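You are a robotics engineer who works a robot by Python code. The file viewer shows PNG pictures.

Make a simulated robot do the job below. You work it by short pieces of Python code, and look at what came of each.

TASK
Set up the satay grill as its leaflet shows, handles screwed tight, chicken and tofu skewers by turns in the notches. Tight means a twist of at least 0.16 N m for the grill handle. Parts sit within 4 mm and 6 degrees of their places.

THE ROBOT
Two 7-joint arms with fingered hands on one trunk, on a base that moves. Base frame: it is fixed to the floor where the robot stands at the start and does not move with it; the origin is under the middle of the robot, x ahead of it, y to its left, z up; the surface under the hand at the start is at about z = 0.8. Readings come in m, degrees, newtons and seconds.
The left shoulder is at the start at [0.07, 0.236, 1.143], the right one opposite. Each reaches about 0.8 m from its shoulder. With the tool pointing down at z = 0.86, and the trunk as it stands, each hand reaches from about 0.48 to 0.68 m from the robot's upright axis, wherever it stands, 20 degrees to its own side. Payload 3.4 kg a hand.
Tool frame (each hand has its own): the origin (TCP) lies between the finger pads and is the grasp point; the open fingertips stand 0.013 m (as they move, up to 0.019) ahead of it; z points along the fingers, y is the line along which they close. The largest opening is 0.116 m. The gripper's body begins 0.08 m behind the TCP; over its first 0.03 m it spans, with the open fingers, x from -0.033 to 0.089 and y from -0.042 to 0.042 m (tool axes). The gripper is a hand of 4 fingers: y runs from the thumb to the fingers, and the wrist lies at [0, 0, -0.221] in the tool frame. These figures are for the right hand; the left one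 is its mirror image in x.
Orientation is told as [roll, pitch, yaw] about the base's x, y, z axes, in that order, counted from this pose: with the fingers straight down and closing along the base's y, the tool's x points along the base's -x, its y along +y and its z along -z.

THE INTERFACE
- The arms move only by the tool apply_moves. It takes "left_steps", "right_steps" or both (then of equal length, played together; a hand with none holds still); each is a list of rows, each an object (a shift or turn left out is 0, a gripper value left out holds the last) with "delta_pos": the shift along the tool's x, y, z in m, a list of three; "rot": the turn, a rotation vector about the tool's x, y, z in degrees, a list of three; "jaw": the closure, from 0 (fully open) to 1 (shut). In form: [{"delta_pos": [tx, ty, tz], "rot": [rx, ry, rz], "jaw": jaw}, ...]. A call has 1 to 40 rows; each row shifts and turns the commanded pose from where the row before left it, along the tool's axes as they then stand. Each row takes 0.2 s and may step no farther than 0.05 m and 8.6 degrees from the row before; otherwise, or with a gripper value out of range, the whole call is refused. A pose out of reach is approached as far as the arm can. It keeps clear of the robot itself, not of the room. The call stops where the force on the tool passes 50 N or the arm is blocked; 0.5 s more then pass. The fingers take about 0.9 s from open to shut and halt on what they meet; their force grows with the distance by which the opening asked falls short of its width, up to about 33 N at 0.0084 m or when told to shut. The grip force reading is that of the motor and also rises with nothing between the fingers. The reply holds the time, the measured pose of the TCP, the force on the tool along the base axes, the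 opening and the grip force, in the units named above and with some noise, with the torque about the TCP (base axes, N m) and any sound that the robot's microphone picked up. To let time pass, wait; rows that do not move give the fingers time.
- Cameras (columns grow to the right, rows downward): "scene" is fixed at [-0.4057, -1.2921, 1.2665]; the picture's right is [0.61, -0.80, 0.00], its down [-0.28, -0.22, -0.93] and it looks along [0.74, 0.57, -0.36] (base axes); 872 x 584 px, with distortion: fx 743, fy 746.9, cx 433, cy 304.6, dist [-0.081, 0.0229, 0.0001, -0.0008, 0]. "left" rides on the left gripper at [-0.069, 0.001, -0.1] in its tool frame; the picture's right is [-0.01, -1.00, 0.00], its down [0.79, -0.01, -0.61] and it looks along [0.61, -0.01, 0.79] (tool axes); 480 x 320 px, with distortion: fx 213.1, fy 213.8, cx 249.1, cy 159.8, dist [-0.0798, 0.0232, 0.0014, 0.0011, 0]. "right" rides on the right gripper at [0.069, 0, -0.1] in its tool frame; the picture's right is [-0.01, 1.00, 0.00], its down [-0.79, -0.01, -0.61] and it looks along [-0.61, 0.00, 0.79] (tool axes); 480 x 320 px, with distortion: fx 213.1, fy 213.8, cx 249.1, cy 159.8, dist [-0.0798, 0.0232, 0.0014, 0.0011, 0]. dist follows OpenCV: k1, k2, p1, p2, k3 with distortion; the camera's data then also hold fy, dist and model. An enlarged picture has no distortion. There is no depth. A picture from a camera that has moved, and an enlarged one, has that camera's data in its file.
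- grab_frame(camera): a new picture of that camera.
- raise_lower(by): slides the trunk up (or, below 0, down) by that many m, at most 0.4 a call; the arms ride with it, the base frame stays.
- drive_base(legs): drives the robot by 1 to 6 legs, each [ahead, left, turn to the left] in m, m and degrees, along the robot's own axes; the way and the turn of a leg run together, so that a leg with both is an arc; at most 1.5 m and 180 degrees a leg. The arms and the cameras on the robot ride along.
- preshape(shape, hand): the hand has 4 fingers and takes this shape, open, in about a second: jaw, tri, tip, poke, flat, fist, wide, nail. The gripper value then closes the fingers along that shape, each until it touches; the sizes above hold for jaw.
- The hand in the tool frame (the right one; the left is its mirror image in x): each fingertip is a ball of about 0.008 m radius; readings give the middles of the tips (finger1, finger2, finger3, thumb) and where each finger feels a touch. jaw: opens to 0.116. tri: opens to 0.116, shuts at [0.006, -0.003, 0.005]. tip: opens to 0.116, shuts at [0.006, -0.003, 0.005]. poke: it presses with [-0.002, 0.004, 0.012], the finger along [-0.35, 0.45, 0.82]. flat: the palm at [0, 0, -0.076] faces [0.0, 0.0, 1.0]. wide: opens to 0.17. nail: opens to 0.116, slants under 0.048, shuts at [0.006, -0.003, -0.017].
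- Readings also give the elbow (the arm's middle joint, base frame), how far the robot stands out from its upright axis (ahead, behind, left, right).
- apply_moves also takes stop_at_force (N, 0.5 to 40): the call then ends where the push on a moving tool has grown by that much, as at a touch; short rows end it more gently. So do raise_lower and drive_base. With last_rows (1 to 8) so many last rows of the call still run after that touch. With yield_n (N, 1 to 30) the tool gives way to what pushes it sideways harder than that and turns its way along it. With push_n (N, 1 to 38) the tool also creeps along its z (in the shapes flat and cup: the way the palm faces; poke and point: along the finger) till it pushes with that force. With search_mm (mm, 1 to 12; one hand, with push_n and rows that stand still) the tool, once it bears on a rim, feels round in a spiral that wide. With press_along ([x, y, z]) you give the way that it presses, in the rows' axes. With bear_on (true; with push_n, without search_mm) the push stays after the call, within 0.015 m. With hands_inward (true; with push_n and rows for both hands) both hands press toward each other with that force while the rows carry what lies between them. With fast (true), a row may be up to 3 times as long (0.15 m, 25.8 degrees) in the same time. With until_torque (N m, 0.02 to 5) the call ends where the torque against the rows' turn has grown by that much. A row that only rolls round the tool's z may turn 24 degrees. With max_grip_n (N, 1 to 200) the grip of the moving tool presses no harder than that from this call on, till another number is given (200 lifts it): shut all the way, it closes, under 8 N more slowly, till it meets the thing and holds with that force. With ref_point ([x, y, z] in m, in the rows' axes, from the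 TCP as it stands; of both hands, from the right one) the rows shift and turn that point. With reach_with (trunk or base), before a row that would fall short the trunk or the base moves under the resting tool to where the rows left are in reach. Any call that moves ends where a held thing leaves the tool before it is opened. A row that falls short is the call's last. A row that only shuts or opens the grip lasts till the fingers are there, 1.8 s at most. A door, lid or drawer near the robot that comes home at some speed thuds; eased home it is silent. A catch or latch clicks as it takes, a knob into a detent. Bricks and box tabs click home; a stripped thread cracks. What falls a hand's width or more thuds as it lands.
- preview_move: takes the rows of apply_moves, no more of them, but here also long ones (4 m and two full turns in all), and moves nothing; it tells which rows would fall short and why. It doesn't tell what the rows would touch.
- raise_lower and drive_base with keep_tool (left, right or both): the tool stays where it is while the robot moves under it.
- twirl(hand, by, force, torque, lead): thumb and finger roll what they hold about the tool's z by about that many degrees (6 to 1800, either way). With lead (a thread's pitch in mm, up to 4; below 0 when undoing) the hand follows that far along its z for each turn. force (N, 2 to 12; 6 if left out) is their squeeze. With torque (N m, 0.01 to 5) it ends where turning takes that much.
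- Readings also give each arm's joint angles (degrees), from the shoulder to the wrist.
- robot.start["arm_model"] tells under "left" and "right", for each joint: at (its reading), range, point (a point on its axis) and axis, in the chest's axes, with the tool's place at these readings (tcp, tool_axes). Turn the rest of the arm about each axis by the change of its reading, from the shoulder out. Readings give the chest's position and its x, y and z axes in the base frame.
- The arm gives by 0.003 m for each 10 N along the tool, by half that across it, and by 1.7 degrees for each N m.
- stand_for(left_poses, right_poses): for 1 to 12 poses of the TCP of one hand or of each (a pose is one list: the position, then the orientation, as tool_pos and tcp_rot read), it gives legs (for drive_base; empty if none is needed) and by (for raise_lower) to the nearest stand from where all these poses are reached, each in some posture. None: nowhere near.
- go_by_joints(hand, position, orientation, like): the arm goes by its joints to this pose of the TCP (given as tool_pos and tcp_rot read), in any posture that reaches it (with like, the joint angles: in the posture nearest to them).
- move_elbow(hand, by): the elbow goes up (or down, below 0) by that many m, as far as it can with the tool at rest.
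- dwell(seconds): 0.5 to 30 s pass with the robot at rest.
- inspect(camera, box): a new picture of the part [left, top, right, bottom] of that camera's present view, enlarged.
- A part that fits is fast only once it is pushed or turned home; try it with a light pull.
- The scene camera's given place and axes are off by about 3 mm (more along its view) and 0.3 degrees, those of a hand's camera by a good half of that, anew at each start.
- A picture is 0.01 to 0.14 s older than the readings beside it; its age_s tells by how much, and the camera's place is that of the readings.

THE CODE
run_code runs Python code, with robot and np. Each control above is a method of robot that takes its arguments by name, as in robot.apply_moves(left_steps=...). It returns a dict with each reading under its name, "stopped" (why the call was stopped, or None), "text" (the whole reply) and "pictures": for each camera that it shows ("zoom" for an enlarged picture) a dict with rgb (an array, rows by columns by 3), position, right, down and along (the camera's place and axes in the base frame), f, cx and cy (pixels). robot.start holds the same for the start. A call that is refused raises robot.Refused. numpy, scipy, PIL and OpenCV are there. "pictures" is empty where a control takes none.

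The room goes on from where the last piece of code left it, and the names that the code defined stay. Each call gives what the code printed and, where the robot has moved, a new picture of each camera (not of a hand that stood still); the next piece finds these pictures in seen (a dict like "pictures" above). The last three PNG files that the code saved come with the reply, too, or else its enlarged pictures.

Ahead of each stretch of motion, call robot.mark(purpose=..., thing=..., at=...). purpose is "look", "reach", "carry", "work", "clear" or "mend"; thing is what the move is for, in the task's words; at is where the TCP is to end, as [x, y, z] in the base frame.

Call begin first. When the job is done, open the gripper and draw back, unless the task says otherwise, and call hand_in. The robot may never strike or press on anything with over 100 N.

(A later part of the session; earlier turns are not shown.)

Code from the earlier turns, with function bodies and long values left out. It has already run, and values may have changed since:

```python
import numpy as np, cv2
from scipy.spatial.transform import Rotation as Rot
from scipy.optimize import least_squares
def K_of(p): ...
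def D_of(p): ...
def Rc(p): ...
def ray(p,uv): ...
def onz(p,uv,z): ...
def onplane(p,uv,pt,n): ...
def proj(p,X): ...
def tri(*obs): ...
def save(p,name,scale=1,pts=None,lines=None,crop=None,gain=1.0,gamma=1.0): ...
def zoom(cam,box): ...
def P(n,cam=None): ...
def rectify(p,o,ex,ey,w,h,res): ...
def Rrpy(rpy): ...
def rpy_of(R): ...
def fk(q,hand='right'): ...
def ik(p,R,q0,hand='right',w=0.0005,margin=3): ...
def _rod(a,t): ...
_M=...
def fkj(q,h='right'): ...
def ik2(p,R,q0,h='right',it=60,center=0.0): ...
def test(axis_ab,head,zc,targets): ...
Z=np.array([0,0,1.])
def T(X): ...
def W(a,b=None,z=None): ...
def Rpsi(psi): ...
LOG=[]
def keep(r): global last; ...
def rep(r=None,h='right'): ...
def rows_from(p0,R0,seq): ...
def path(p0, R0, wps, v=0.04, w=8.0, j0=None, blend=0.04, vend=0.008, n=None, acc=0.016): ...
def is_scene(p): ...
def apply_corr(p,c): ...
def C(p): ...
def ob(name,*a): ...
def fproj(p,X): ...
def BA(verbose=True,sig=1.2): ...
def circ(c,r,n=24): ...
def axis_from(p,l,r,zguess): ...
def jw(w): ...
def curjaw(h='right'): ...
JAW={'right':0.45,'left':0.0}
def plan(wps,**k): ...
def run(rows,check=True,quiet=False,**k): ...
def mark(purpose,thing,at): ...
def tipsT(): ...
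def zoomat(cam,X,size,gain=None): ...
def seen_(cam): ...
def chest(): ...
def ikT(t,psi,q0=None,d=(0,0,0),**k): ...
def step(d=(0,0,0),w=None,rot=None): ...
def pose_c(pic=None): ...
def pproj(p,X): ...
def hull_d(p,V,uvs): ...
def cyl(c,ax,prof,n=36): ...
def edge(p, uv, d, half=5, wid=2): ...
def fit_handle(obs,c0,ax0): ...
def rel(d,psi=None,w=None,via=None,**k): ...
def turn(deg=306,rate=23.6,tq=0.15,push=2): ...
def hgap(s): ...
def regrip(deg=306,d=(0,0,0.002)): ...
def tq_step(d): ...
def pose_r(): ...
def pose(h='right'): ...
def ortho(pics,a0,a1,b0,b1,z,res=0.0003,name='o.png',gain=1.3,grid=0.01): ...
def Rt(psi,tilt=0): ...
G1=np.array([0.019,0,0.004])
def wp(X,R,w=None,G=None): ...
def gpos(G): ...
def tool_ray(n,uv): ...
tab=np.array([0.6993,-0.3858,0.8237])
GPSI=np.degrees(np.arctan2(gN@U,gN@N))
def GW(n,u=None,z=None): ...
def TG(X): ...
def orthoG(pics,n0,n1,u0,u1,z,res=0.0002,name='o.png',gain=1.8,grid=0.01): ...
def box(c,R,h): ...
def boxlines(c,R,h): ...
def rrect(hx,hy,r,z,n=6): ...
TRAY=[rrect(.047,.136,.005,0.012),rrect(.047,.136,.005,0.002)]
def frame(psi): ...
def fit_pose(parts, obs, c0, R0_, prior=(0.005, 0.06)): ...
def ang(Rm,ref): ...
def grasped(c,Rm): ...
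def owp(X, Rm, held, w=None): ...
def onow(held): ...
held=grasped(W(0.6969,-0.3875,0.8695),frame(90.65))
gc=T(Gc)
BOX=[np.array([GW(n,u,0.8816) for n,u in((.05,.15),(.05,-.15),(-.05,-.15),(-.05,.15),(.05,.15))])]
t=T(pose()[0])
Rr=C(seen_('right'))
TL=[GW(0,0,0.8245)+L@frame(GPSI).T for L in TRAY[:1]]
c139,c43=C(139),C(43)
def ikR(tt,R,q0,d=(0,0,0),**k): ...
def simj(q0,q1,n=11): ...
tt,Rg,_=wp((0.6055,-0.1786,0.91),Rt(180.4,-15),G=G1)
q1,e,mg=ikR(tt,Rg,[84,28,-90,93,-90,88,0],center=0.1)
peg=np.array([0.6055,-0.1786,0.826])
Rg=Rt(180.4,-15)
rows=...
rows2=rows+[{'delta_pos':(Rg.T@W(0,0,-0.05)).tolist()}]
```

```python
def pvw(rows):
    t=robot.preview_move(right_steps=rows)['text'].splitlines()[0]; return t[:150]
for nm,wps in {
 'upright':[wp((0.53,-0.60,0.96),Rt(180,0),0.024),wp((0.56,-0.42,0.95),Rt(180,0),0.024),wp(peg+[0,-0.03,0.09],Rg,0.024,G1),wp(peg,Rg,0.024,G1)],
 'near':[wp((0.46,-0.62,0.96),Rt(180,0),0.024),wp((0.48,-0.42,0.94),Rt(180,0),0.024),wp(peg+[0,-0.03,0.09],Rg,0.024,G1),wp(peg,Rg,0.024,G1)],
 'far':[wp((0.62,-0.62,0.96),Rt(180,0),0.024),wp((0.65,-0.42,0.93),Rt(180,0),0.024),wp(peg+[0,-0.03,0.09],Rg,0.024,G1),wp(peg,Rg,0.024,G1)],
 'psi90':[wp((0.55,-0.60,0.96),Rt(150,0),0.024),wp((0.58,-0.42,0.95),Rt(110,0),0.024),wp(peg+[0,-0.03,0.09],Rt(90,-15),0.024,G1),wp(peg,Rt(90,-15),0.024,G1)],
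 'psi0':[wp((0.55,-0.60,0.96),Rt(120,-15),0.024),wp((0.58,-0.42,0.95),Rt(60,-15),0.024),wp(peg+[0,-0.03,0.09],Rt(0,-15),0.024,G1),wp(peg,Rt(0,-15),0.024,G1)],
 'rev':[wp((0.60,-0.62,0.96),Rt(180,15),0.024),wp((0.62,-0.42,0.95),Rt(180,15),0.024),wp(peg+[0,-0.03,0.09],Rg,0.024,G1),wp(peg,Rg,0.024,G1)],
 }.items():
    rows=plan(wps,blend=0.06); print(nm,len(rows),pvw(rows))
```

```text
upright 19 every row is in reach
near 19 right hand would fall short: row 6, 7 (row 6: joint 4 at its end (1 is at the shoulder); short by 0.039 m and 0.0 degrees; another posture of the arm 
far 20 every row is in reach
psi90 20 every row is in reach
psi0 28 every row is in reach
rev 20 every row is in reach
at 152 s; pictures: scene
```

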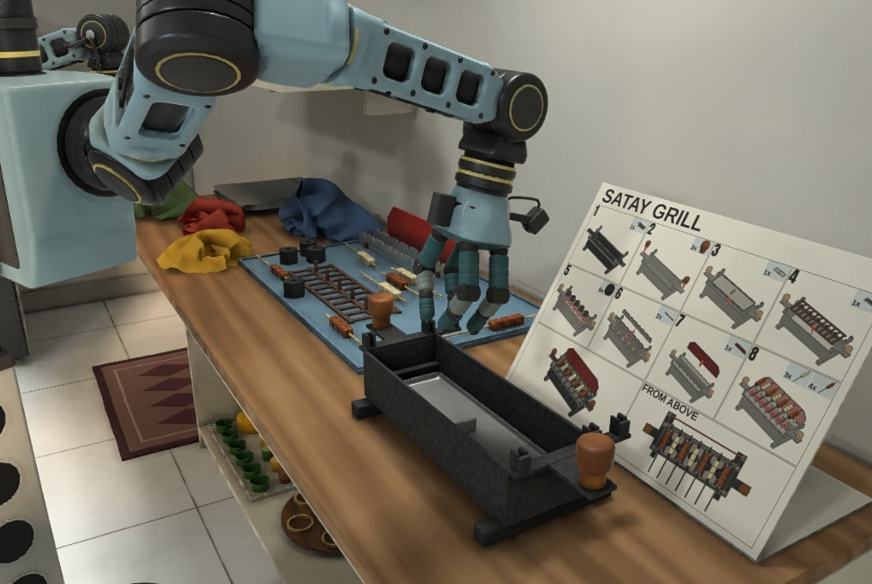

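```python
for i,l in enumerate(LOG):
    if i==0 or np.abs(np.array(l['right_joint angles'])-LOG[i-1]['right_joint angles']).max()>8:
        print(i,l['clock'],l['right_joint angles'],T(l['right_tool_pos']).round(3),l['right_tcp_rot'],l['chest position'][2])
def emul(q0,seq,o,Rb,w=np.ones(7),kc=0.0,sub=4,pw=5):
    m=_M['right'];lo,hi=m['rg'][:,0]-1,m['rg'][:,1]+1;q=np.array(q0,float);out=[]
    P0,Rq,_,_=fkj(q);off=Rb.T@(seq[0][0]-o)-P0
    for (pa,Ra),(pb,Rb_) in zip(seq[:-1],seq[1:]):
        dr=Rot.from_matrix(Rb_@Ra.T).as_rotvec()
        for s in np.arange(1,sub+1)/sub:
            p=Rb.T@(pa+(pb-pa)*s-o)-off;R=Rb.T@Rot.from_rotvec(dr*s).as_matrix()@Ra
            for it in range(3):
                P_,R_,ps,J=fkj(q);e=np.r_[p-P_,0.3*Rot.from_matrix(R@R_.T).as_rotvec()];J=J.copy();J[3:]*=0.3;ww=w.copy()
                for _ in range(3):
                    Jw=J*ww;Ji=ww[:,None]*(Jw.T@np.linalg.inv(Jw@Jw.T+1e-5*np.eye(6)));dq=Ji@e
                    if kc and it==0:
                        x=(q-(lo+hi)/2)/((hi-lo)/2);g=-kc*np.sign(x)*np.abs(x)**pw*(ww>0);dq=dq+g-Ji@(J@g)
                    bad=((q<=lo+.01)&(dq<0))|((q>=hi-.01)&(dq>0))
                    if not bad.any():break
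                    ww[bad]=0
                dq=np.degrees(dq);dq*=min(1,15/np.abs(dq).max());q=np.clip(q+dq,lo,hi)
        out.append((q.copy(),o+Rb@fkj(q)[2][3],np.linalg.norm(e)))
    return out
def logpose(l): return np.array(l['right_tool_pos']),Rrpy(l['right_tcp_rot'])
def seq_of(l,wps,**k):
    p,R=logpose(l); w=[(W(x[0]),Rpsi(x[1]) if np.isscalar(x[1]) else x[1],None) for x in wps]
    return [(p,R)]+[(a,b) for a,b,_ in path(p,R,w,**k)]
```

```text
0 0.0 [10.3, 113.8, 12.7, 111.1, -59.0, 101.8, 114.8] [ 0.477 -0.219  1.116] [0.0, 0.1, 0.0] 1.144
2 4.6 [-63.5, 146.2, 39.7, 60.9, -52.9, 73.5, 34.5] [ 0.674 -0.085  0.938] [-0.2, 0.2, 67.2] 1.1426
3 7.3 [-45.0, 131.7, 31.9, 97.3, -63.0, 67.6, 51.5] [ 0.676 -0.084  0.938] [-0.1, 0.2, 67.1] 1.1437
4 8.9 [-59.4, 137.0, 30.6, 92.7, -65.0, 54.3, 52.1] [ 0.682 -0.074  0.84 ] [-0.1, 0.0, 67.7] 1.1437
6 16.3 [-54.6, 55.1, 84.1, 94.0, -109.8, 114.3, -153.4] [ 0.52  -0.519  0.957] [0.1, -0.3, -150.9] 1.1427
9 22.8 [-38.9, 50.8, 75.2, 92.9, -121.9, 116.4, 146.9] [ 0.521 -0.524  0.922] [0.0, -0.2, -96.8] 1.1429
10 28.2 [-59.5, 53.5, 80.4, 92.9, -107.5, 105.9, -153.7] [ 0.52  -0.524  0.918] [-0.1, 0.0, -150.8] 1.1425
11 31.5 [-38.1, 50.3, 74.8, 92.9, -122.5, 116.5, 146.6] [ 0.521 -0.523  0.917] [0.0, -0.2, -96.8] 1.1411
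12 37.4 [-59.0, 53.4, 80.3, 93.2, -107.9, 106.2, -153.6] [ 0.52  -0.523  0.918] [0.2, -0.2, -150.9] 1.1399
13 40.8 [-38.6, 50.4, 75.1, 93.3, -122.1, 116.4, 147.3] [ 0.522 -0.523  0.918] [0.3, -0.2, -97.1] 1.1407
14 46.2 [-59.7, 53.4, 80.4, 93.2, -107.5, 105.9, -153.5] [ 0.52  -0.523  0.916] [-0.1, -0.2, -150.8] 1.1397
15 50.6 [-38.8, 50.4, 75.0, 93.3, -121.9, 116.2, 146.8] [ 0.52  -0.523  0.914] [0.1, -0.2, -96.6] 1.1398
16 56.1 [-58.9, 53.3, 80.2, 93.4, -108.1, 106.1, -153.6] [ 0.52  -0.523  0.916] [0.2, -0.3, -150.8] 1.1399
17 60.0 [-39.9, 50.7, 75.4, 92.6, -120.8, 116.0, 43.6] [ 0.519 -0.523  0.915] [0.4, -0.1, 6.7] 1.1405
23 68.1 [-48.3, 66.4, 39.0, 132.8, -109.2, 92.3, 48.7] [ 0.527 -0.222  0.844] [0.1, 0.1, 67.2] 1.1407
25 76.4 [-56.4, 65.0, 90.2, 68.7, -115.4, 112.5, -157.0] [ 0.526 -0.601  0.973] [-0.1, 0.3, -164.5] 1.1387
29 86.3 [-22.2, 59.3, 75.5, 67.8, -140.9, 116.1, 141.2] [ 0.524 -0.94   0.924] [0.2, -0.3, -112.1] 1.1394
30 92.3 [-55.8, 62.6, 82.0, 67.9, -113.0, 104.5, -155.1] [ 0.524 -0.938  0.924] [0.0, 0.4, -166.0] 1.1411
31 95.7 [-21.6, 59.0, 75.2, 67.9, -141.2, 116.3, 140.9] [ 0.524 -0.94   0.922] [0.1, -0.1, -111.8] 1.141
32 101.2 [-56.9, 62.6, 82.6, 67.9, -112.4, 104.2, -155.2] [ 0.523 -0.939  0.923] [0.1, 0.4, -165.9] 1.1376
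33 104.6 [-22.6, 59.4, 75.8, 67.7, -140.2, 116.3, 141.4] [ 0.524 -0.939  0.922] [0.3, 0.2, -112.1] 1.1379
34 110.0 [-56.7, 62.8, 82.7, 67.8, -112.6, 104.7, -155.1] [ 0.521 -0.939  0.923] [-0.1, 0.2, -166.0] 1.1362
35 114.0 [-23.3, 59.8, 75.7, 67.4, -139.6, 116.3, 141.5] [ 0.523 -0.94   0.921] [-0.1, 0.2, -111.9] 1.1363
36 120.1 [-51.1, 62.3, 80.7, 67.8, -116.4, 106.1, -110.3] [ 0.524 -0.941  0.921] [-0.1, 0.1, 148.2] 1.1399
37 125.1 [-25.7, 59.7, 75.5, 67.4, -137.2, 114.8, 80.1] [ 0.523 -0.939  0.92 ] [0.1, 0.1, -49.4] 1.138
41 130.2 [-39.9, 65.3, 82.7, 65.6, -126.9, 115.1, 89.5] [ 0.524 -0.943  0.959] [0.0, 0.2, -55.5] 1.1404
42 135.5 [-61.7, 131.7, 39.9, 86.8, -55.5, 53.7, 40.7] [ 0.7   -0.365  0.878] [-0.2, -15.1, 68.3] 1.1416
45 139.7 [-57.9, 131.2, 37.5, 88.9, -54.4, 54.3, 40.8] [ 0.697 -0.37   0.892] [-0.2, -15.2, 68.3] 1.1416
46 144.5 [37.1, 123.2, -61.6, 108.6, -66.9, 80.2, -80.5] [ 0.502 -0.732  0.916] [0.2, -15.6, 158.0] 1.1387
47 148.3 [34.2, 116.7, -68.2, 106.4, -70.8, 70.2, -79.8] [ 0.505 -0.731  0.847] [-0.4, -14.7, 158.1] 1.1387
49 151.7 [38.2, 128.9, -55.3, 108.3, -61.6, 87.3, -83.1] [ 0.501 -0.733  0.977] [-0.4, -14.7, 158.1] 1.1387
at 152 s; pictures: none, as the robot has not moved
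```

```python
cases=[(1,2,[((0.675,-0.085,0.935),90)],{}),
 (5,6,[((0.676,-0.076,0.90),90),((0.60,-0.29,0.955),160),((0.520,-0.522,0.955),232)],{}),
 (22,23,[((0.527,-0.36,0.955),60),((0.5265,-0.2215,0.915),90),((0.5265,-0.2215,0.8425),90)],dict(blend=0.035)),
 (24,25,[((0.527,-0.23,0.93),90),((0.525,-0.38,0.995),140),((0.525,-0.53,0.995),190),((0.524,-0.60,0.975),218)],dict(blend=0.05)),
 (41,42,[wp((0.55,-0.78,0.985),5),wp((0.63,-0.50,0.985),Rt(65,-10)),wp(tab+[0,0,0.09],Rt(91,-15),0.02,G1),wp(tab+[0,0,0.045],Rt(91,-15),0.02,G1)],dict(blend=0.06)),
 (45,46,[owp((0.685,-0.40,0.95),frame(93),held),owp((0.60,-0.57,0.955),frame(138),held),owp((gc[0],gc[1],0.95),frame(180+GPSI),held),owp((gc[0],gc[1],0.892),frame(180+GPSI),held)],dict(blend=0.035,w=7,v=0.035)),
 (28,29,[((0.5226,-0.9419,0.9246),120),((0.5226,-0.9419,0.9246),20),((0.5226,-0.9419,0.9246),-89.6)],{}),
 (29,30,[((0.5226,-0.9419,0.9246),20),((0.5226,-0.9419,0.9246),120),((0.5226,-0.9419,0.9246),216.5)],{})]
for kc,pw in ((0,1),(0.02,5),(0.01,1),(0.05,9)):
    print('kc',kc,pw)
    for i,j,wps,k in cases:
        l=LOG[i];o,Rb=np.array(l['chest position']),np.array(l['chest axes']).T
        out=emul(l['right_joint angles'],seq_of(l,wps,**k),o,Rb,kc=kc,pw=pw,sub=2)
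        print('  ',i,out[-1][0].round(),LOG[j]['right_joint angles'],T(out[-1][1]).round(3),T(LOG[j]['right_elbow']).round(3))
```

```text
kc 0 1
   1 [-65. 146.  41.  60. -54.  74.  34.] [-63.5, 146.2, 39.7, 60.9, -52.9, 73.5, 34.5] [ 0.415 -0.233  1.227] [ 0.414 -0.232  1.229]
   5 [ -53.   55.   83.   93. -111.  115. -155.] [-54.6, 55.1, 84.1, 94.0, -109.8, 114.3, -153.4] [ 0.251 -0.431  1.061] [ 0.251 -0.433  1.063]
   22 [ -59.   71.   48.  133. -106.   88.   50.] [-48.3, 66.4, 39.0, 132.8, -109.2, 92.3, 48.7] [ 0.309 -0.435  1.087] [ 0.305 -0.431  1.063]
   24 [ -67.   65.   94.   69. -109.  109. -155.] [-56.4, 65.0, 90.2, 68.7, -115.4, 112.5, -157.0] [ 0.277 -0.443  1.108] [ 0.283 -0.442  1.089]
   41 [-67. 128.  49.  87. -62.  58.  43.] [-61.7, 131.7, 39.9, 86.8, -55.5, 53.7, 40.7] [ 0.491 -0.623  1.196] [ 0.493 -0.613  1.214]
   45 [-67.  61.  74. 109. -95. 112. -76.] [37.1, 123.2, -61.6, 108.6, -66.9, 80.2, -80.5] [ 0.258 -0.774  1.093] [ 0.281 -0.755  1.251]
   28 [ -24.   60.   76.   67. -139.  116.  142.] [-22.2, 59.3, 75.5, 67.8, -140.9, 116.1, 141.2] [ 0.308 -0.753  1.034] [ 0.31  -0.752  1.034]
   29 [ -62.   63.   84.   67. -109.  102. -155.] [-55.8, 62.6, 82.0, 67.9, -113.0, 104.5, -155.1] [ 0.27  -0.776  1.091] [ 0.274 -0.772  1.079]
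kc 0.02 5
   1 [-64. 146.  41.  60. -53.  74.  34.] [-63.5, 146.2, 39.7, 60.9, -52.9, 73.5, 34.5] [ 0.414 -0.233  1.227] [ 0.414 -0.232  1.229]
   5 [ -54.   55.   84.   93. -110.  114. -155.] [-54.6, 55.1, 84.1, 94.0, -109.8, 114.3, -153.4] [ 0.25  -0.431  1.063] [ 0.251 -0.433  1.063]
   22 [ -57.   70.   46.  133. -106.   89.   50.] [-48.3, 66.4, 39.0, 132.8, -109.2, 92.3, 48.7] [ 0.308 -0.434  1.081] [ 0.305 -0.431  1.063]
   24 [ -66.   65.   94.   69. -109.  109. -155.] [-56.4, 65.0, 90.2, 68.7, -115.4, 112.5, -157.0] [ 0.277 -0.443  1.107] [ 0.283 -0.442  1.089]
   41 [-67. 128.  49.  87. -62.  58.  43.] [-61.7, 131.7, 39.9, 86.8, -55.5, 53.7, 40.7] [ 0.491 -0.623  1.196] [ 0.493 -0.613  1.214]
   45 [-66.  61.  74. 109. -95. 113. -76.] [37.1, 123.2, -61.6, 108.6, -66.9, 80.2, -80.5] [ 0.258 -0.774  1.091] [ 0.281 -0.755  1.251]
   28 [ -25.   60.   76.   67. -139.  116.  142.] [-22.2, 59.3, 75.5, 67.8, -140.9, 116.1, 141.2] [ 0.308 -0.754  1.034] [ 0.31  -0.752  1.034]
   29 [ -58.   63.   83.   67. -112.  104. -156.] [-55.8, 62.6, 82.0, 67.9, -113.0, 104.5, -155.1] [ 0.273 -0.775  1.085] [ 0.274 -0.772  1.079]
kc 0.01 1
   1 [-63. 147.  38.  60. -51.  73.  34.] [-63.5, 146.2, 39.7, 60.9, -52.9, 73.5, 34.5] [ 0.414 -0.23   1.231] [ 0.414 -0.232  1.229]
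   5 [  50.  130.  -73.   93.  -66.   74. -156.] [-54.6, 55.1, 84.1, 94.0, -109.8, 114.3, -153.4] [ 0.238 -0.422  1.249] [ 0.251 -0.433  1.063]
   22 [ -56.   70.   46.  133. -106.   89.   50.] [-48.3, 66.4, 39.0, 132.8, -109.2, 92.3, 48.7] [ 0.308 -0.433  1.08 ] [ 0.305 -0.431  1.063]
   24 [ -67.   65.   94.   69. -109.  109. -155.] [-56.4, 65.0, 90.2, 68.7, -115.4, 112.5, -157.0] [ 0.277 -0.443  1.108] [ 0.283 -0.442  1.089]
   41 [-67. 128.  49.  87. -62.  58.  43.] [-61.7, 131.7, 39.9, 86.8, -55.5, 53.7, 40.7] [ 0.491 -0.623  1.196] [ 0.493 -0.613  1.214]
   45 [-67.  61.  74. 109. -95. 112. -76.] [37.1, 123.2, -61.6, 108.6, -66.9, 80.2, -80.5] [ 0.258 -0.774  1.092] [ 0.281 -0.755  1.251]
   28 [ -24.   60.   76.   67. -139.  116.  142.] [-22.2, 59.3, 75.5, 67.8, -140.9, 116.1, 141.2] [ 0.308 -0.753  1.034] [ 0.31  -0.752  1.034]
   29 [ -61.   63.   83.   67. -110.  103. -155.] [-55.8, 62.6, 82.0, 67.9, -113.0, 104.5, -155.1] [ 0.271 -0.776  1.089] [ 0.274 -0.772  1.079]
kc 0.05 9
   1 [-64. 146.  41.  60. -54.  74.  34.] [-63.5, 146.2, 39.7, 60.9, -52.9, 73.5, 34.5] [ 0.414 -0.233  1.227] [ 0.414 -0.232  1.229]
   5 [ -56.   55.   84.   93. -109.  113. -154.] [-54.6, 55.1, 84.1, 94.0, -109.8, 114.3, -153.4] [ 0.248 -0.433  1.067] [ 0.251 -0.433  1.063]
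   22 [ -56.   70.   46.  133. -106.   89.   50.] [-48.3, 66.4, 39.0, 132.8, -109.2, 92.3, 48.7] [ 0.308 -0.434  1.081] [ 0.305 -0.431  1.063]
   24 [ -62.   65.   92.   69. -112.  111. -156.] [-56.4, 65.0, 90.2, 68.7, -115.4, 112.5, -157.0] [ 0.281 -0.442  1.1  ] [ 0.283 -0.442  1.089]
   41 [-67. 128.  49.  87. -62.  58.  43.] [-61.7, 131.7, 39.9, 86.8, -55.5, 53.7, 40.7] [ 0.491 -0.623  1.196] [ 0.493 -0.613  1.214]
   45 [-64.  61.  73. 109. -96. 114. -76.] [37.1, 123.2, -61.6, 108.6, -66.9, 80.2, -80.5] [ 0.258 -0.773  1.087] [ 0.281 -0.755  1.251]
   28 [ -33.   61.   77.   67. -131.  113.  145.] [-22.2, 59.3, 75.5, 67.8, -140.9, 116.1, 141.2] [ 0.296 -0.761  1.045] [ 0.31  -0.752  1.034]
   29 [ -55.   63.   82.   67. -114.  105. -156.] [-55.8, 62.6, 82.0, 67.9, -113.0, 104.5, -155.1] [ 0.275 -0.774  1.08 ] [ 0.274 -0.772  1.079]
at 152 s; pictures: none, as the robot has not moved
```

```python
OBST={'hL':((0.502,-0.541,0.8),(0.537,-0.506,0.928)),'hR':((0.506,-0.957,0.8),(0.541,-0.922,0.928)),
 'grill':((0.466,-0.90,0.8),(0.615,-0.563,0.904)),'table':((0.335,-1.6,0.76),(0.92,0.8,0.84)),
 'shelf':((0.56,0.03,1.08),(0.95,0.85,1.162)),'wall':((0.915,-2,0),(1.0,2,2)),'shield0':((0.86,-0.205,0.8),(0.87,0.125,0.892))}
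def boxd(X,b): return np.linalg.norm(np.maximum(np.maximum(np.array(b[0])-X,X-np.array(b[1])),0),axis=-1)
def leafd(X):
    s=np.clip((X[:,0]-0.661)*0.5+(X[:,2]-0.8)*0.866,0,0.31);q=np.c_[0.661+s*0.5,np.clip(X[:,1],-1.03,-0.616),0.8+s*0.866];return np.linalg.norm(X-q,axis=1)
def seq_rows(rows):
    p,R=pose_r();s=[(p,R)]
    for r_ in rows:
        p=p+R@np.array(r_.get('delta_pos',[0,0,0.]));R=R@Rot.from_rotvec(np.radians(r_.get('rot',[0,0,0.]))).as_matrix();s.append((p,R))
    return s
def clearance(qs,o,Rb):
    worst={}
    for q in qs:
        P_,R_,ps,_=fkj(q);ps=o+ps@Rb.T;P_=o+Rb@P_;R_=Rb@R_
        sph=[(ps[3],0.075,'elbow'),(ps[5],0.055,'wrist'),(P_+R_@[0.069,0,-0.105],0.025,'cam'),(P_+R_@[0,0,-0.11],0.045,'palm')]+[(ps[3]+(ps[5]-ps[3])*s,0.052,'fore') for s in (.25,.5,.75)]+[(ps[1]+(ps[3]-ps[1])*s,0.06,'upper') for s in (.4,.7)]
        X=T(np.array([s[0] for s in sph]));rad=np.array([s[1] for s in sph])
        for k,d in [(k,boxd(X,b)) for k,b in OBST.items()]+[('leaf',leafd(X))]:
            d=d-rad;i=d.argmin()
            if d[i]<worst.get(k,(9,))[0]: worst[k]=(round(float(d[i]),3),sph[i][2])
    return dict(sorted(worst.items(),key=lambda x:x[1][0])[:3])
def predict(rows,q0=None,seq=None,d=(0,0,0)):
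    o,Rb=chest();o=o+W(d);out=emul(last['right_joint angles'] if q0 is None else q0,seq or seq_rows(rows),o,Rb,kc=0.02,pw=5,sub=2)
    return out,'q %s elbow %s err %.1f clear %s'%(out[-1][0].round().astype(int).tolist(),T(out[-1][1]).round(3),max(x[2] for x in out)*1000,clearance([x[0] for x in out],o,Rb))
for nm,wps in {
 'upright':[wp((0.53,-0.60,0.96),Rt(180,0),0.024),wp((0.56,-0.42,0.95),Rt(180,0),0.024),wp(peg+[0,-0.03,0.09],Rg,0.024,G1),wp(peg,Rg,0.024,G1)],
 'far':[wp((0.62,-0.62,0.96),Rt(180,0),0.024),wp((0.65,-0.42,0.93),Rt(180,0),0.024),wp(peg+[0,-0.03,0.09],Rg,0.024,G1),wp(peg,Rg,0.024,G1)],
 'psi90':[wp((0.55,-0.60,0.96),Rt(150,0),0.024),wp((0.58,-0.42,0.95),Rt(110,0),0.024),wp(peg+[0,-0.03,0.09],Rt(90,-15),0.024,G1),wp(peg,Rt(90,-15),0.024,G1)],
 'psi0':[wp((0.55,-0.60,0.96),Rt(120,-15),0.024),wp((0.58,-0.42,0.95),Rt(60,-15),0.024),wp(peg+[0,-0.03,0.09],Rt(0,-15),0.024,G1),wp(peg,Rt(0,-15),0.024,G1)],
 'rev':[wp((0.60,-0.62,0.96),Rt(180,15),0.024),wp((0.62,-0.42,0.95),Rt(180,15),0.024),wp(peg+[0,-0.03,0.09],Rg,0.024,G1),wp(peg,Rg,0.024,G1)],
 }.items():
    rows=plan(wps,blend=0.06); print(nm,predict(rows)[1])
```

```text
upright q [64, 13, -63, 64, -107, 102, -23] elbow [ 0.494 -0.444  1.034] err 0.5 clear {'hL': (0.04, 'elbow'), 'table': (0.053, 'cam'), 'grill': (0.063, 'elbow')}
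far q [63, 13, -61, 64, -110, 103, -23] elbow [ 0.491 -0.442  1.029] err 0.1 clear {'hL': (0.039, 'elbow'), 'table': (0.053, 'cam'), 'grill': (0.055, 'elbow')}
psi90 q [-67, 148, 48, 101, -71, 40, 78] elbow [ 0.509 -0.532  1.217] err 56.4 clear {'table': (0.07, 'cam'), 'hL': (0.094, 'palm'), 'grill': (0.119, 'palm')}
psi0 q [-67, 148, 51, 101, -86, 53, 173] elbow [ 0.509 -0.532  1.218] err 83.9 clear {'hL': (0.08, 'cam'), 'table': (0.09, 'palm'), 'grill': (0.107, 'cam')}
rev q [63, 13, -60, 64, -110, 103, -23] elbow [ 0.49  -0.442  1.028] err 0.5 clear {'hL': (0.036, 'elbow'), 'grill': (0.049, 'elbow'), 'table': (0.053, 'cam')}
at 152 s; pictures: none, as the robot has not moved
```

```python
def run(rows,check=True,quiet=False,minclear=0.015,**k):
    if check:
        pv=robot.preview_move(right_steps=rows)['text']
        if not pv.startswith('every row is in reach'):
            print('PREVIEW:',pv); raise RuntimeError('not in reach')
        out,s=predict(rows)
        o,Rb=chest();cl=clearance([x[0] for x in out],o,Rb)
        if not quiet: print('pred',s)
        if min(v[0] for v in cl.values())<minclear: print(s); raise RuntimeError('arm too near')
    for x in rows:
        if 'jaw' in x: JAW['right']=x['jaw']
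    r=keep(robot.apply_moves(right_steps=rows,**k))
    if not quiet or r['stopped']: rep()
    return r
mark('reach','grate',wp(peg,Rg,G=G1)[0])
rows=plan([wp((0.55,-0.60,0.965),Rt(180,0),0.024),wp((0.58,-0.42,0.955),Rt(180,0),0.024),wp(peg+[0,-0.02,0.095],Rg,0.024,G1),wp(peg+[0,0,0.05],Rg,0.024,G1)],blend=0.06)
run(rows); print(gpos(G1))
za=zoomat('right',W(peg),200); zb=zoomat('scene',W(peg)+[0,0,0.015],145)
```

```text
pred q [-67, 148, 56, 94, -56, 65, -20] elbow [ 0.508 -0.531  1.22 ] err 74.8 clear {'hL': (0.097, 'palm'), 'grill': (0.124, 'palm'), 'table': (0.126, 'palm')}
t 156.6 stop None T [ 0.5875 -0.1814  0.886 ] rp,psi [   0.   -14.9 -179.4] F [ 0.5 -0.2  0.5] M [-0.012 -0.048  0.01 ] w 0.0243 g 0.0
  q [77.3, 18.2, -76.4, 68.1, -90.7, 99.0, -18.4] elbow [ 0.516 -0.458  1.089] chest z 1.1382
  | right joints allow a turn about the tool's z of: [190.0, -150.0]
[ 0.6043 -0.1806  0.8776]
at 157 s; pictures: scene, right, 297_zoom.png, 299_zoom.png
```

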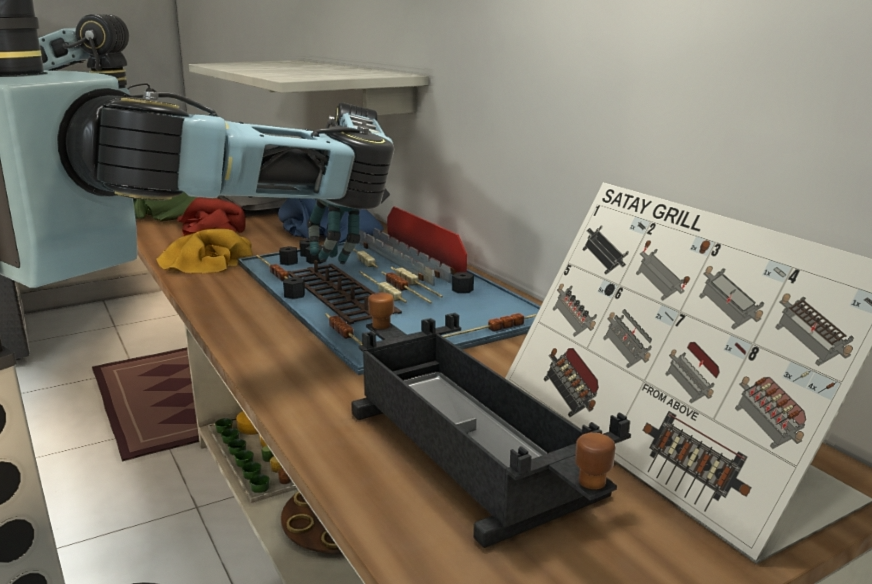

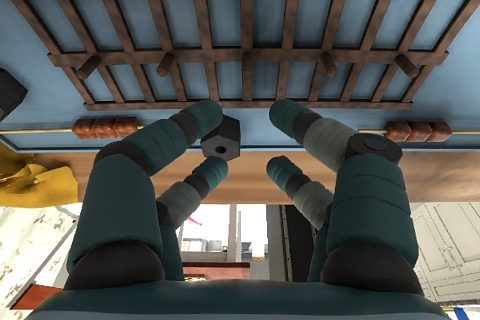

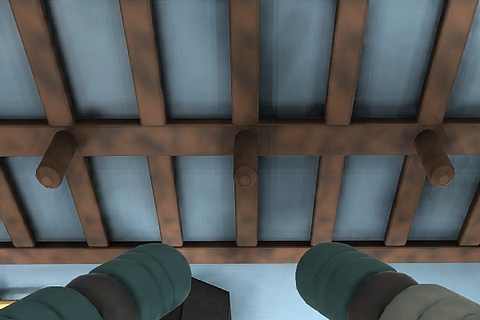

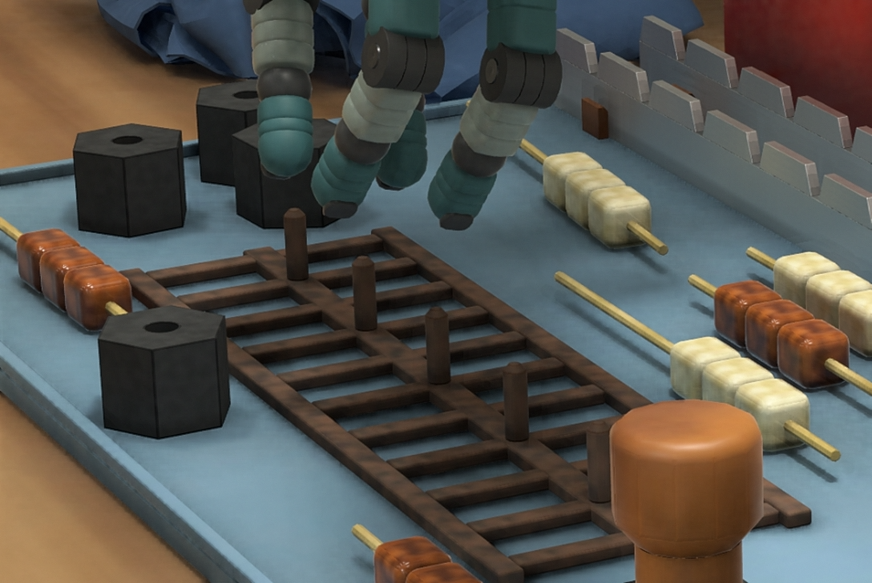

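```python
c297,c299=C(297),C(299); Rr=C(seen_('right'))
for a,b in (((48.5,177),(363,259)),((246,178),(436,309)),((442,176),(514,363))):
    X,e=tri((c297,a),(c299,b));print(T(X),e)
zA=C(zoom('right',[0,0,160,120])); zB=C(zoom('right',[330,0,480,120]))
ortho([Rr,c299],0.55,0.665,-0.34,-0.02,0.814,res=0.0003,gain=1.4)
```

```text
[ 0.6045 -0.1242  0.8359] [0.13, 0.13]
[ 0.6046 -0.1801  0.8364] [0.02, 0.02]
[ 0.6052 -0.2353  0.8363] [0.08, 0.08]
o.png x->b=-0.0200-0.00030*x, y->a=0.6650-0.00030*y size 1066 383
at 157 s; pictures: o.png
```

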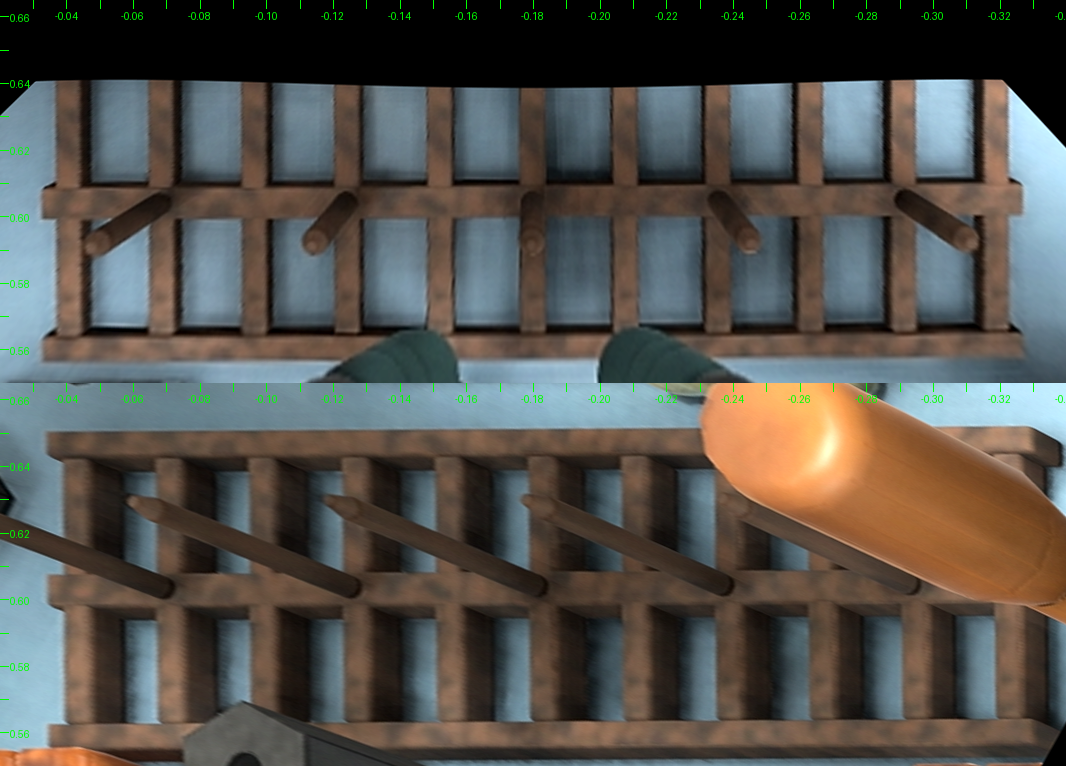

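```python
peg=np.array([0.6047,-0.180,0.8245]); Rg=Rt(180.4,-15)
rows=plan([wp(peg+[0,0,0.02],Rg,0.018,G1),wp(peg,Rg,0.018,G1)],v=0.015)
run(rows); print(gpos(G1))
za=zoomat('right',W(peg),120); zb=zoomat('scene',W(peg)+[0,0,0.015],145)
p,R=pose_c(); 
save(za,'a.png',2,pts=p+np.array(last['right_fingertips'])@R.T,lines=cyl(W(0.6047,-0.180,0.8135),Z,[(0,.0035),(.0205,.0035),(.0227,.002)]))
p,R=pose(); save(zb,'b.png',1,pts=p+np.array(last['right_fingertips'])@R.T,lines=cyl(W(0.6047,-0.180,0.8135),Z,[(0,.0035),(.0205,.0035),(.0227,.002)]))
```

```text
pred q [73, 17, -80, 65, -92, 93, -21] elbow [ 0.509 -0.453  1.067] err 0.0 clear {'table': (0.052, 'cam'), 'hL': (0.074, 'elbow'), 'grill': (0.122, 'elbow')}
t 158.1 stop None T [ 0.5883 -0.1799  0.8338] rp,psi [   0.1  -14.9 -179.4] F [ 0.7 -0.1 -0.6] M [0.005 0.013 0.   ] w 0.017 g 0.1
  q [73.2, 16.7, -78.9, 64.3, -93.4, 93.9, -21.4] elbow [ 0.51  -0.451  1.067] chest z 1.1382
  | right joints allow a turn about the tool's z of: [190.0, -150.0]
[ 0.6053 -0.1794  0.8256]
at 158 s; pictures: scene, right, a.png, b.png
```

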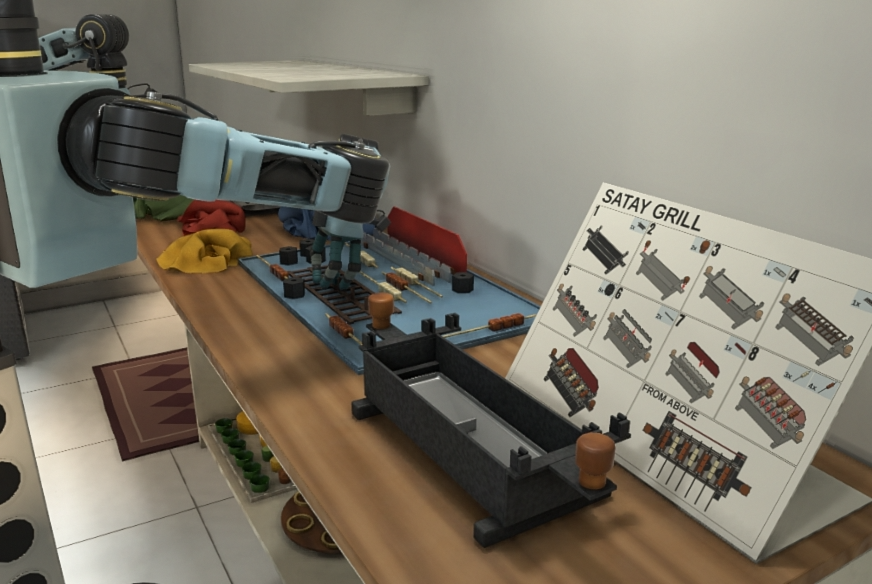

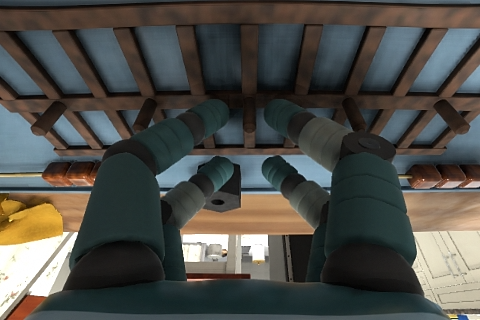

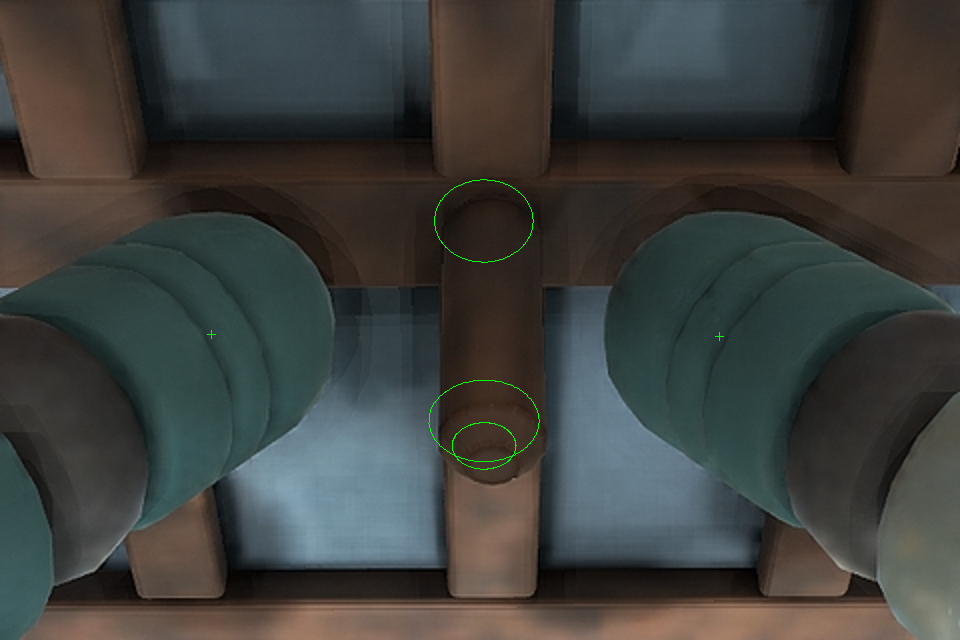

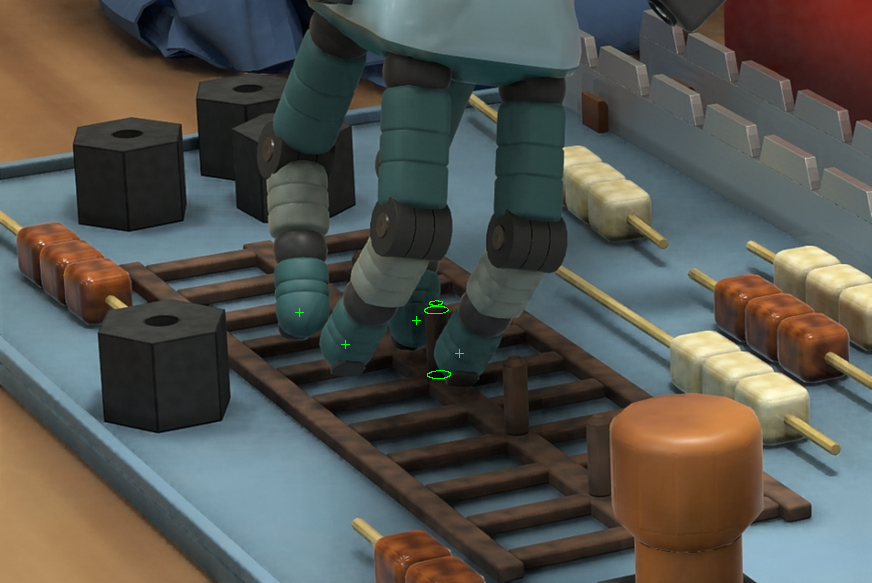

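```python
GS=np.array([0.019,-0.0004,0.002])
p,R=pose_c(); pg=(onz(za,(246,119),0.8135)+onz(za,(246.5,231),0.8362))/2
off=T(pg-(p+R@GS)); print(off)
run([step((off[0],off[1],-0.001),0.013),{},{'jaw':1.0},{}],check=False,max_grip_n=20); print(last['right_fingertips'])
za=zoomat('right',W(peg),160)
```

```text
[-0.0022 -0.002  -0.0033]
t 159.9 stop None T [ 0.5876 -0.1802  0.8318] rp,psi [   0.1  -14.9 -179.4] F [-0.6  0.7 -0.5] M [0.039 0.038 0.05 ] w 0.0037 g 16.9
  q [72.9, 17.2, -79.0, 65.1, -93.4, 93.6, -21.1] elbow [ 0.511 -0.455  1.066] chest z 1.1381
  | right_touch: [[0.0183, 0.0041, 0.003], -, -, [0.0189, -0.0036, 0.0028]]
  | right joints allow a turn about the tool's z of: [190.0, -150.0]
[[0.0189, 0.0097, 0.0026], [-0.0195, 0.0059, 0.0043], [-0.0187, -0.005, 0.0044], [0.0203, -0.0081, 0.0032]]
at 160 s; pictures: scene, right, 319_zoom.png
```

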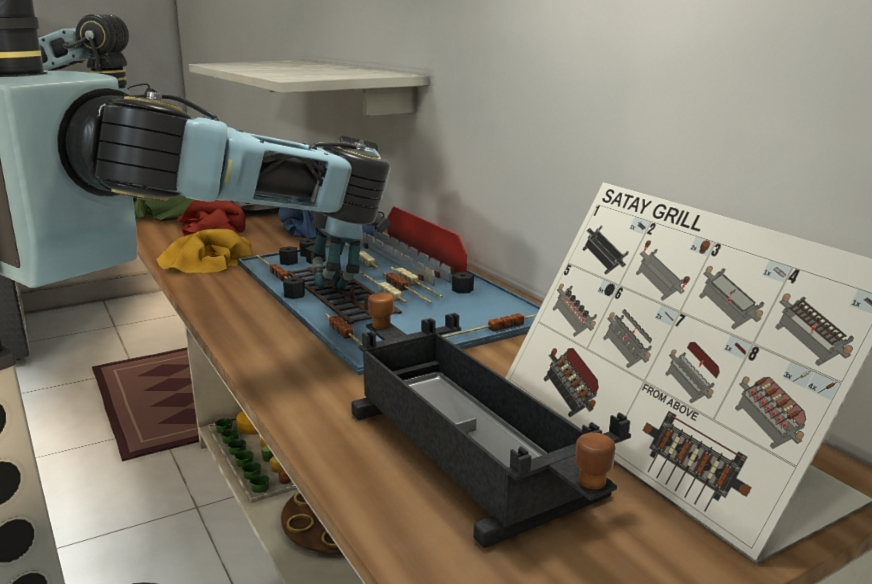

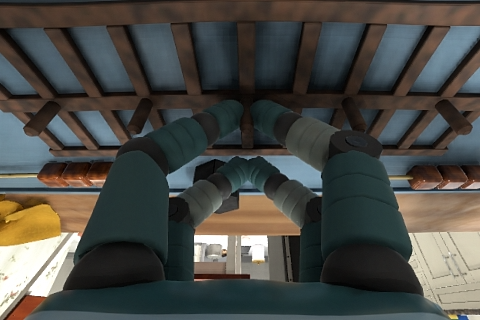

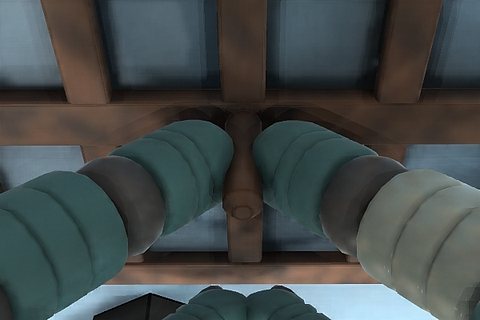

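```python
mark('carry','grate',(0.505,-0.7315,0.87))
run(rel((0,0,0.06),v=0.02,acc=0.007)); print(last['right_fingertips'])
zb=zoomat('scene',W(0.6047,-0.18,0.875),170); Rr=C(seen_('right'))
GR=[np.array([[sx*.0475,sy*.147,.005] for sx,sy in((1,1),(1,-1),(-1,-1),(-1,1),(1,1))])]+[np.array([[0,u,.005],[0,u,.0275]]) for u in (-.112,-.056,0,.056,.112)]
p,R=pose_c(); c0=p+R@GS; c0[2]-=0.0172; Rm=frame(0.35); print(T(c0))
save(zb,'a.png',1,lines=[c0+L@Rm.T for L in GR],gain=1.3); save(Rr,'b.png',2,lines=[c0+L@Rm.T for L in GR],gain=1.3)
```

```text
pred q [79, 18, -77, 68, -89, 99, -18] elbow [ 0.515 -0.457  1.092] err 0.0 clear {'table': (0.055, 'cam'), 'hL': (0.073, 'elbow'), 'grill': (0.121, 'elbow')}
t 161.6 stop None T [ 0.5848 -0.1783  0.8905] rp,psi [   0.1  -15.3 -180. ] F [-0.2 -0.2 -4.7] M [0.003 0.098 0.01 ] w 0.0036 g 20.2
  q [77.9, 18.0, -76.3, 67.9, -90.0, 99.5, -17.6] elbow [ 0.517 -0.458  1.088] chest z 1.1383
  | right_touch: [[0.02, 0.0035, 0.0029], -, -, [0.0202, -0.0026, 0.003]]
  | right joints allow a turn about the tool's z of: [190.0, -150.0]
[[0.0194, 0.0084, 0.0026], [-0.0182, 0.0053, 0.0028], [-0.0188, -0.004, 0.0044], [0.0193, -0.008, 0.0032]]
[ 0.6038 -0.1777  0.8684]
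at 162 s; pictures: scene, right, a.png, b.png
```

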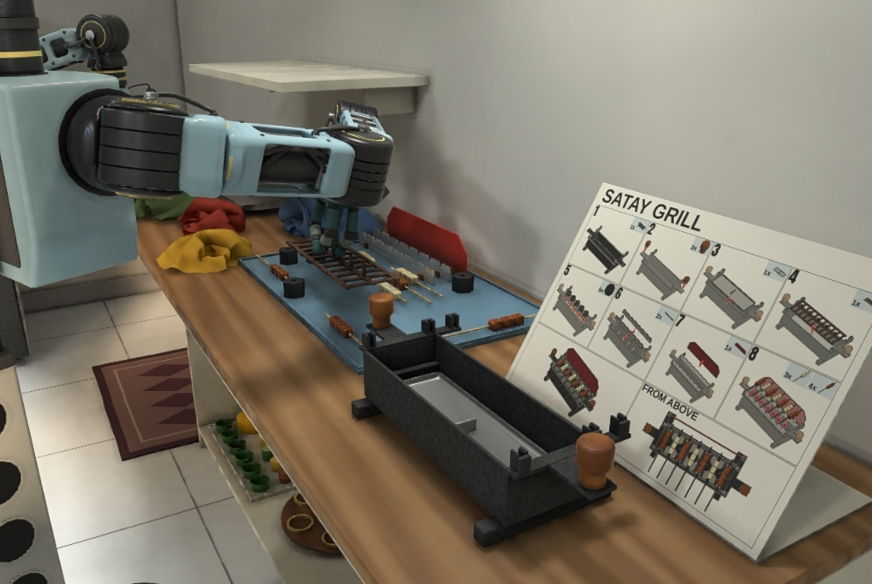

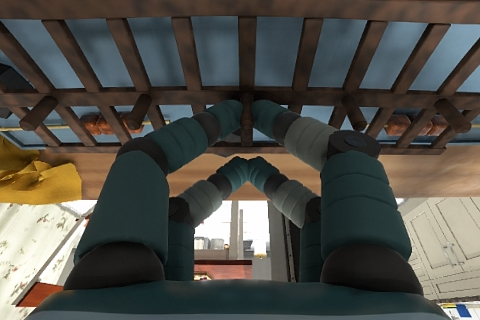

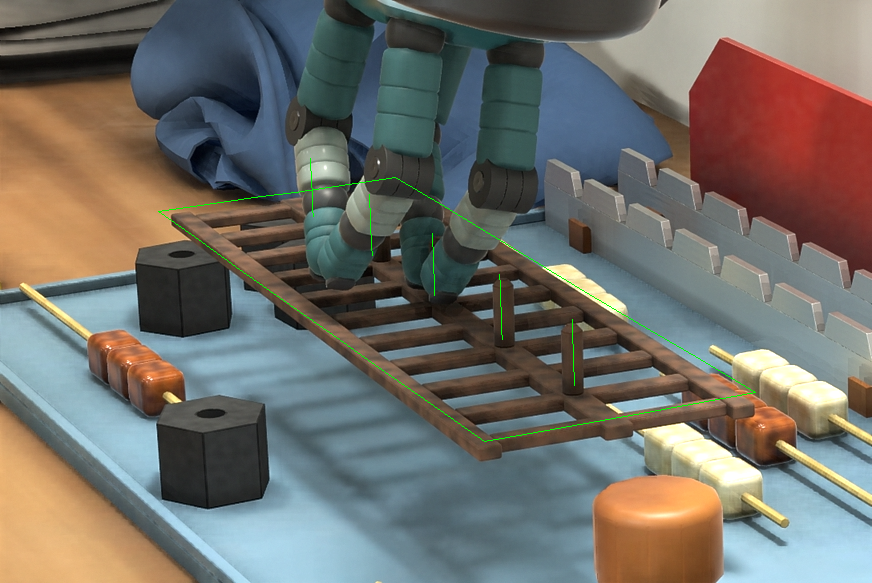

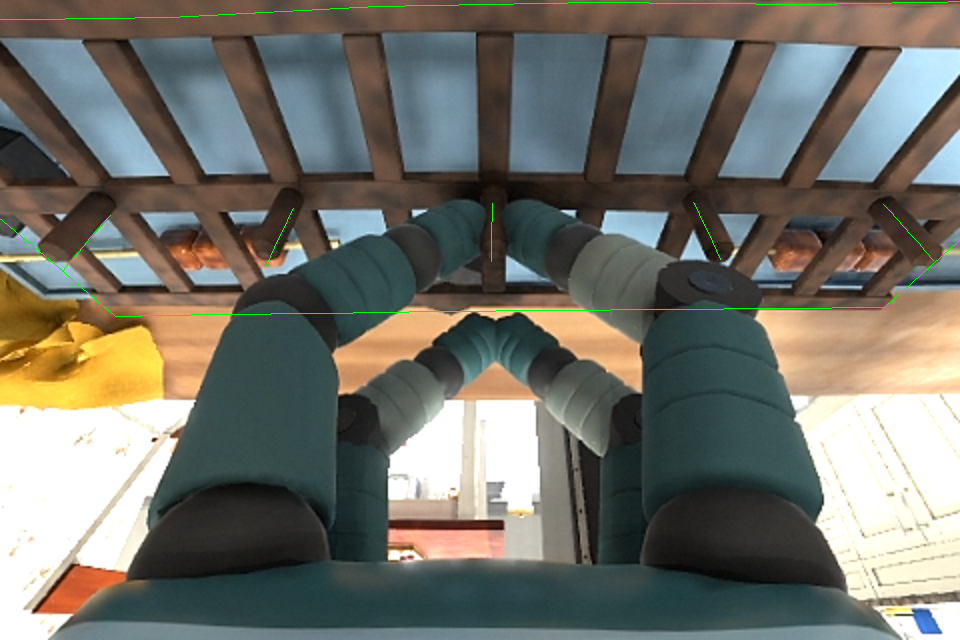

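```python
def fit_pts(obs,c0,R0_,prior=(0.005,0.08)):
    # obs: (pic, object point, uv) or (pic,(ptA,ptB),uv) for a point on a line
    def f(x):
        Rm=Rot.from_rotvec(x[3:]).as_matrix()@R0_;res=[]
        for pic,X,uv in obs:
            X=np.array(X,float);u=pproj(pic,c0+x[:3]+np.atleast_2d(X)@Rm.T)
            if X.ndim==1: res+=list(u[0]-uv)
            else:
                d=u[1]-u[0];d/=np.linalg.norm(d);e=np.array(uv)-u[0];res.append(d[0]*e[1]-d[1]*e[0])
        return np.r_[res,x[:3]/prior[0],x[3:]/prior[1]]
    s=least_squares(f,np.zeros(6),x_scale=[.001]*3+[.02]*3,loss='soft_l1')
    sd=np.sqrt(np.diag(np.linalg.inv(s.jac.T@s.jac)))
    print('res',s.fun[:-6].round(1),'sd',(sd[:3]*1000).round(2),np.degrees(sd[3:]).round(2))
    return c0+s.x[:3],Rot.from_rotvec(s.x[3:]).as_matrix()@R0_
PT=lambda u:(0,u,0.0275)
obs=[(Rr,PT(.112),(26.5,124)),(Rr,PT(.056),(132,123)),(Rr,PT(-.056),(360.5,126)),(Rr,PT(-.112),(464.5,126.5)),(zb,PT(-.056),(504,280)),(zb,PT(-.112),(571,321)),(zb,(-.0475,.147,.005),(171,213)),(zb,(-.0475,-.147,.005),(478,448)),(zb,(.0475,-.147,.005),(754,403))]
c,Rm=fit_pts(obs,c0,frame(0.35)); print(T(c),ang(Rm,frame(GPSI)))
held=grasped(c,Rm)
rows=plan([owp((0.60,-0.20,0.945),Rm,held),owp((0.56,-0.47,0.95),frame(GPSI),held),owp((gc[0],gc[1],0.948),frame(GPSI),held),owp((gc[0],gc[1],0.91),frame(GPSI),held)],blend=0.03,v=0.032,acc=0.008,vend=0.005)
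print(len(rows)); run(rows)
c,Rm=onow(held); print(TG(c),ang(Rm,frame(GPSI)))
zb=zoomat('scene',GW(0,0,0.91),270); Rr=C(seen_('right'))
save(zb,'a.png',1,lines=[c+L@Rm.T for L in GR],gain=1.3); save(Rr,'b.png',2,lines=[c+L@Rm.T for L in GR],gain=1.3)
```

```text
res [-0.3  1.1  0.1  1.  -0.2 -0.7 -0.3  1.1 -0.7  0.7  1.   5.   1.4  0.2  1.  -2.2 -1.  -0.2] sd [0.3  0.33 0.22] [0.13 0.56 0.15]
[ 0.6057 -0.1781  0.8663] [-0.04  0.9  -1.63]
25
pred q [74, 119, -78, 109, -80, 99, -78] elbow [ 0.254 -0.774  1.175] err 0.0 clear {'grill': (0.092, 'cam'), 'hL': (0.096, 'elbow'), 'table': (0.115, 'cam')}
t 163.3 stop stopped in row 7 (right hand): the held thing left the tool; the commanded pose is now the measured one T [ 0.5796 -0.2111  0.9627] rp,psi [   0.2  -14.8 -179.8] F [-0.6  1.  -0.2] M [-0.024 -0.021 -0.02 ] w 0.0 g 16.0
  q [87.5, 26.0, -78.5, 78.1, -79.9, 103.3, -13.1] elbow [ 0.522 -0.49   1.133] chest z 1.1351
  | right joints allow a turn about the tool's z of: [190.0, -150.0]
  | stopped in row 7 (right hand): the held thing left the tool; the commanded pose is now the measured one
[0.0828 0.5203 0.9375] [-0.03  0.43 -1.55]
at 163 s; pictures: scene, right, a.png, b.png
```

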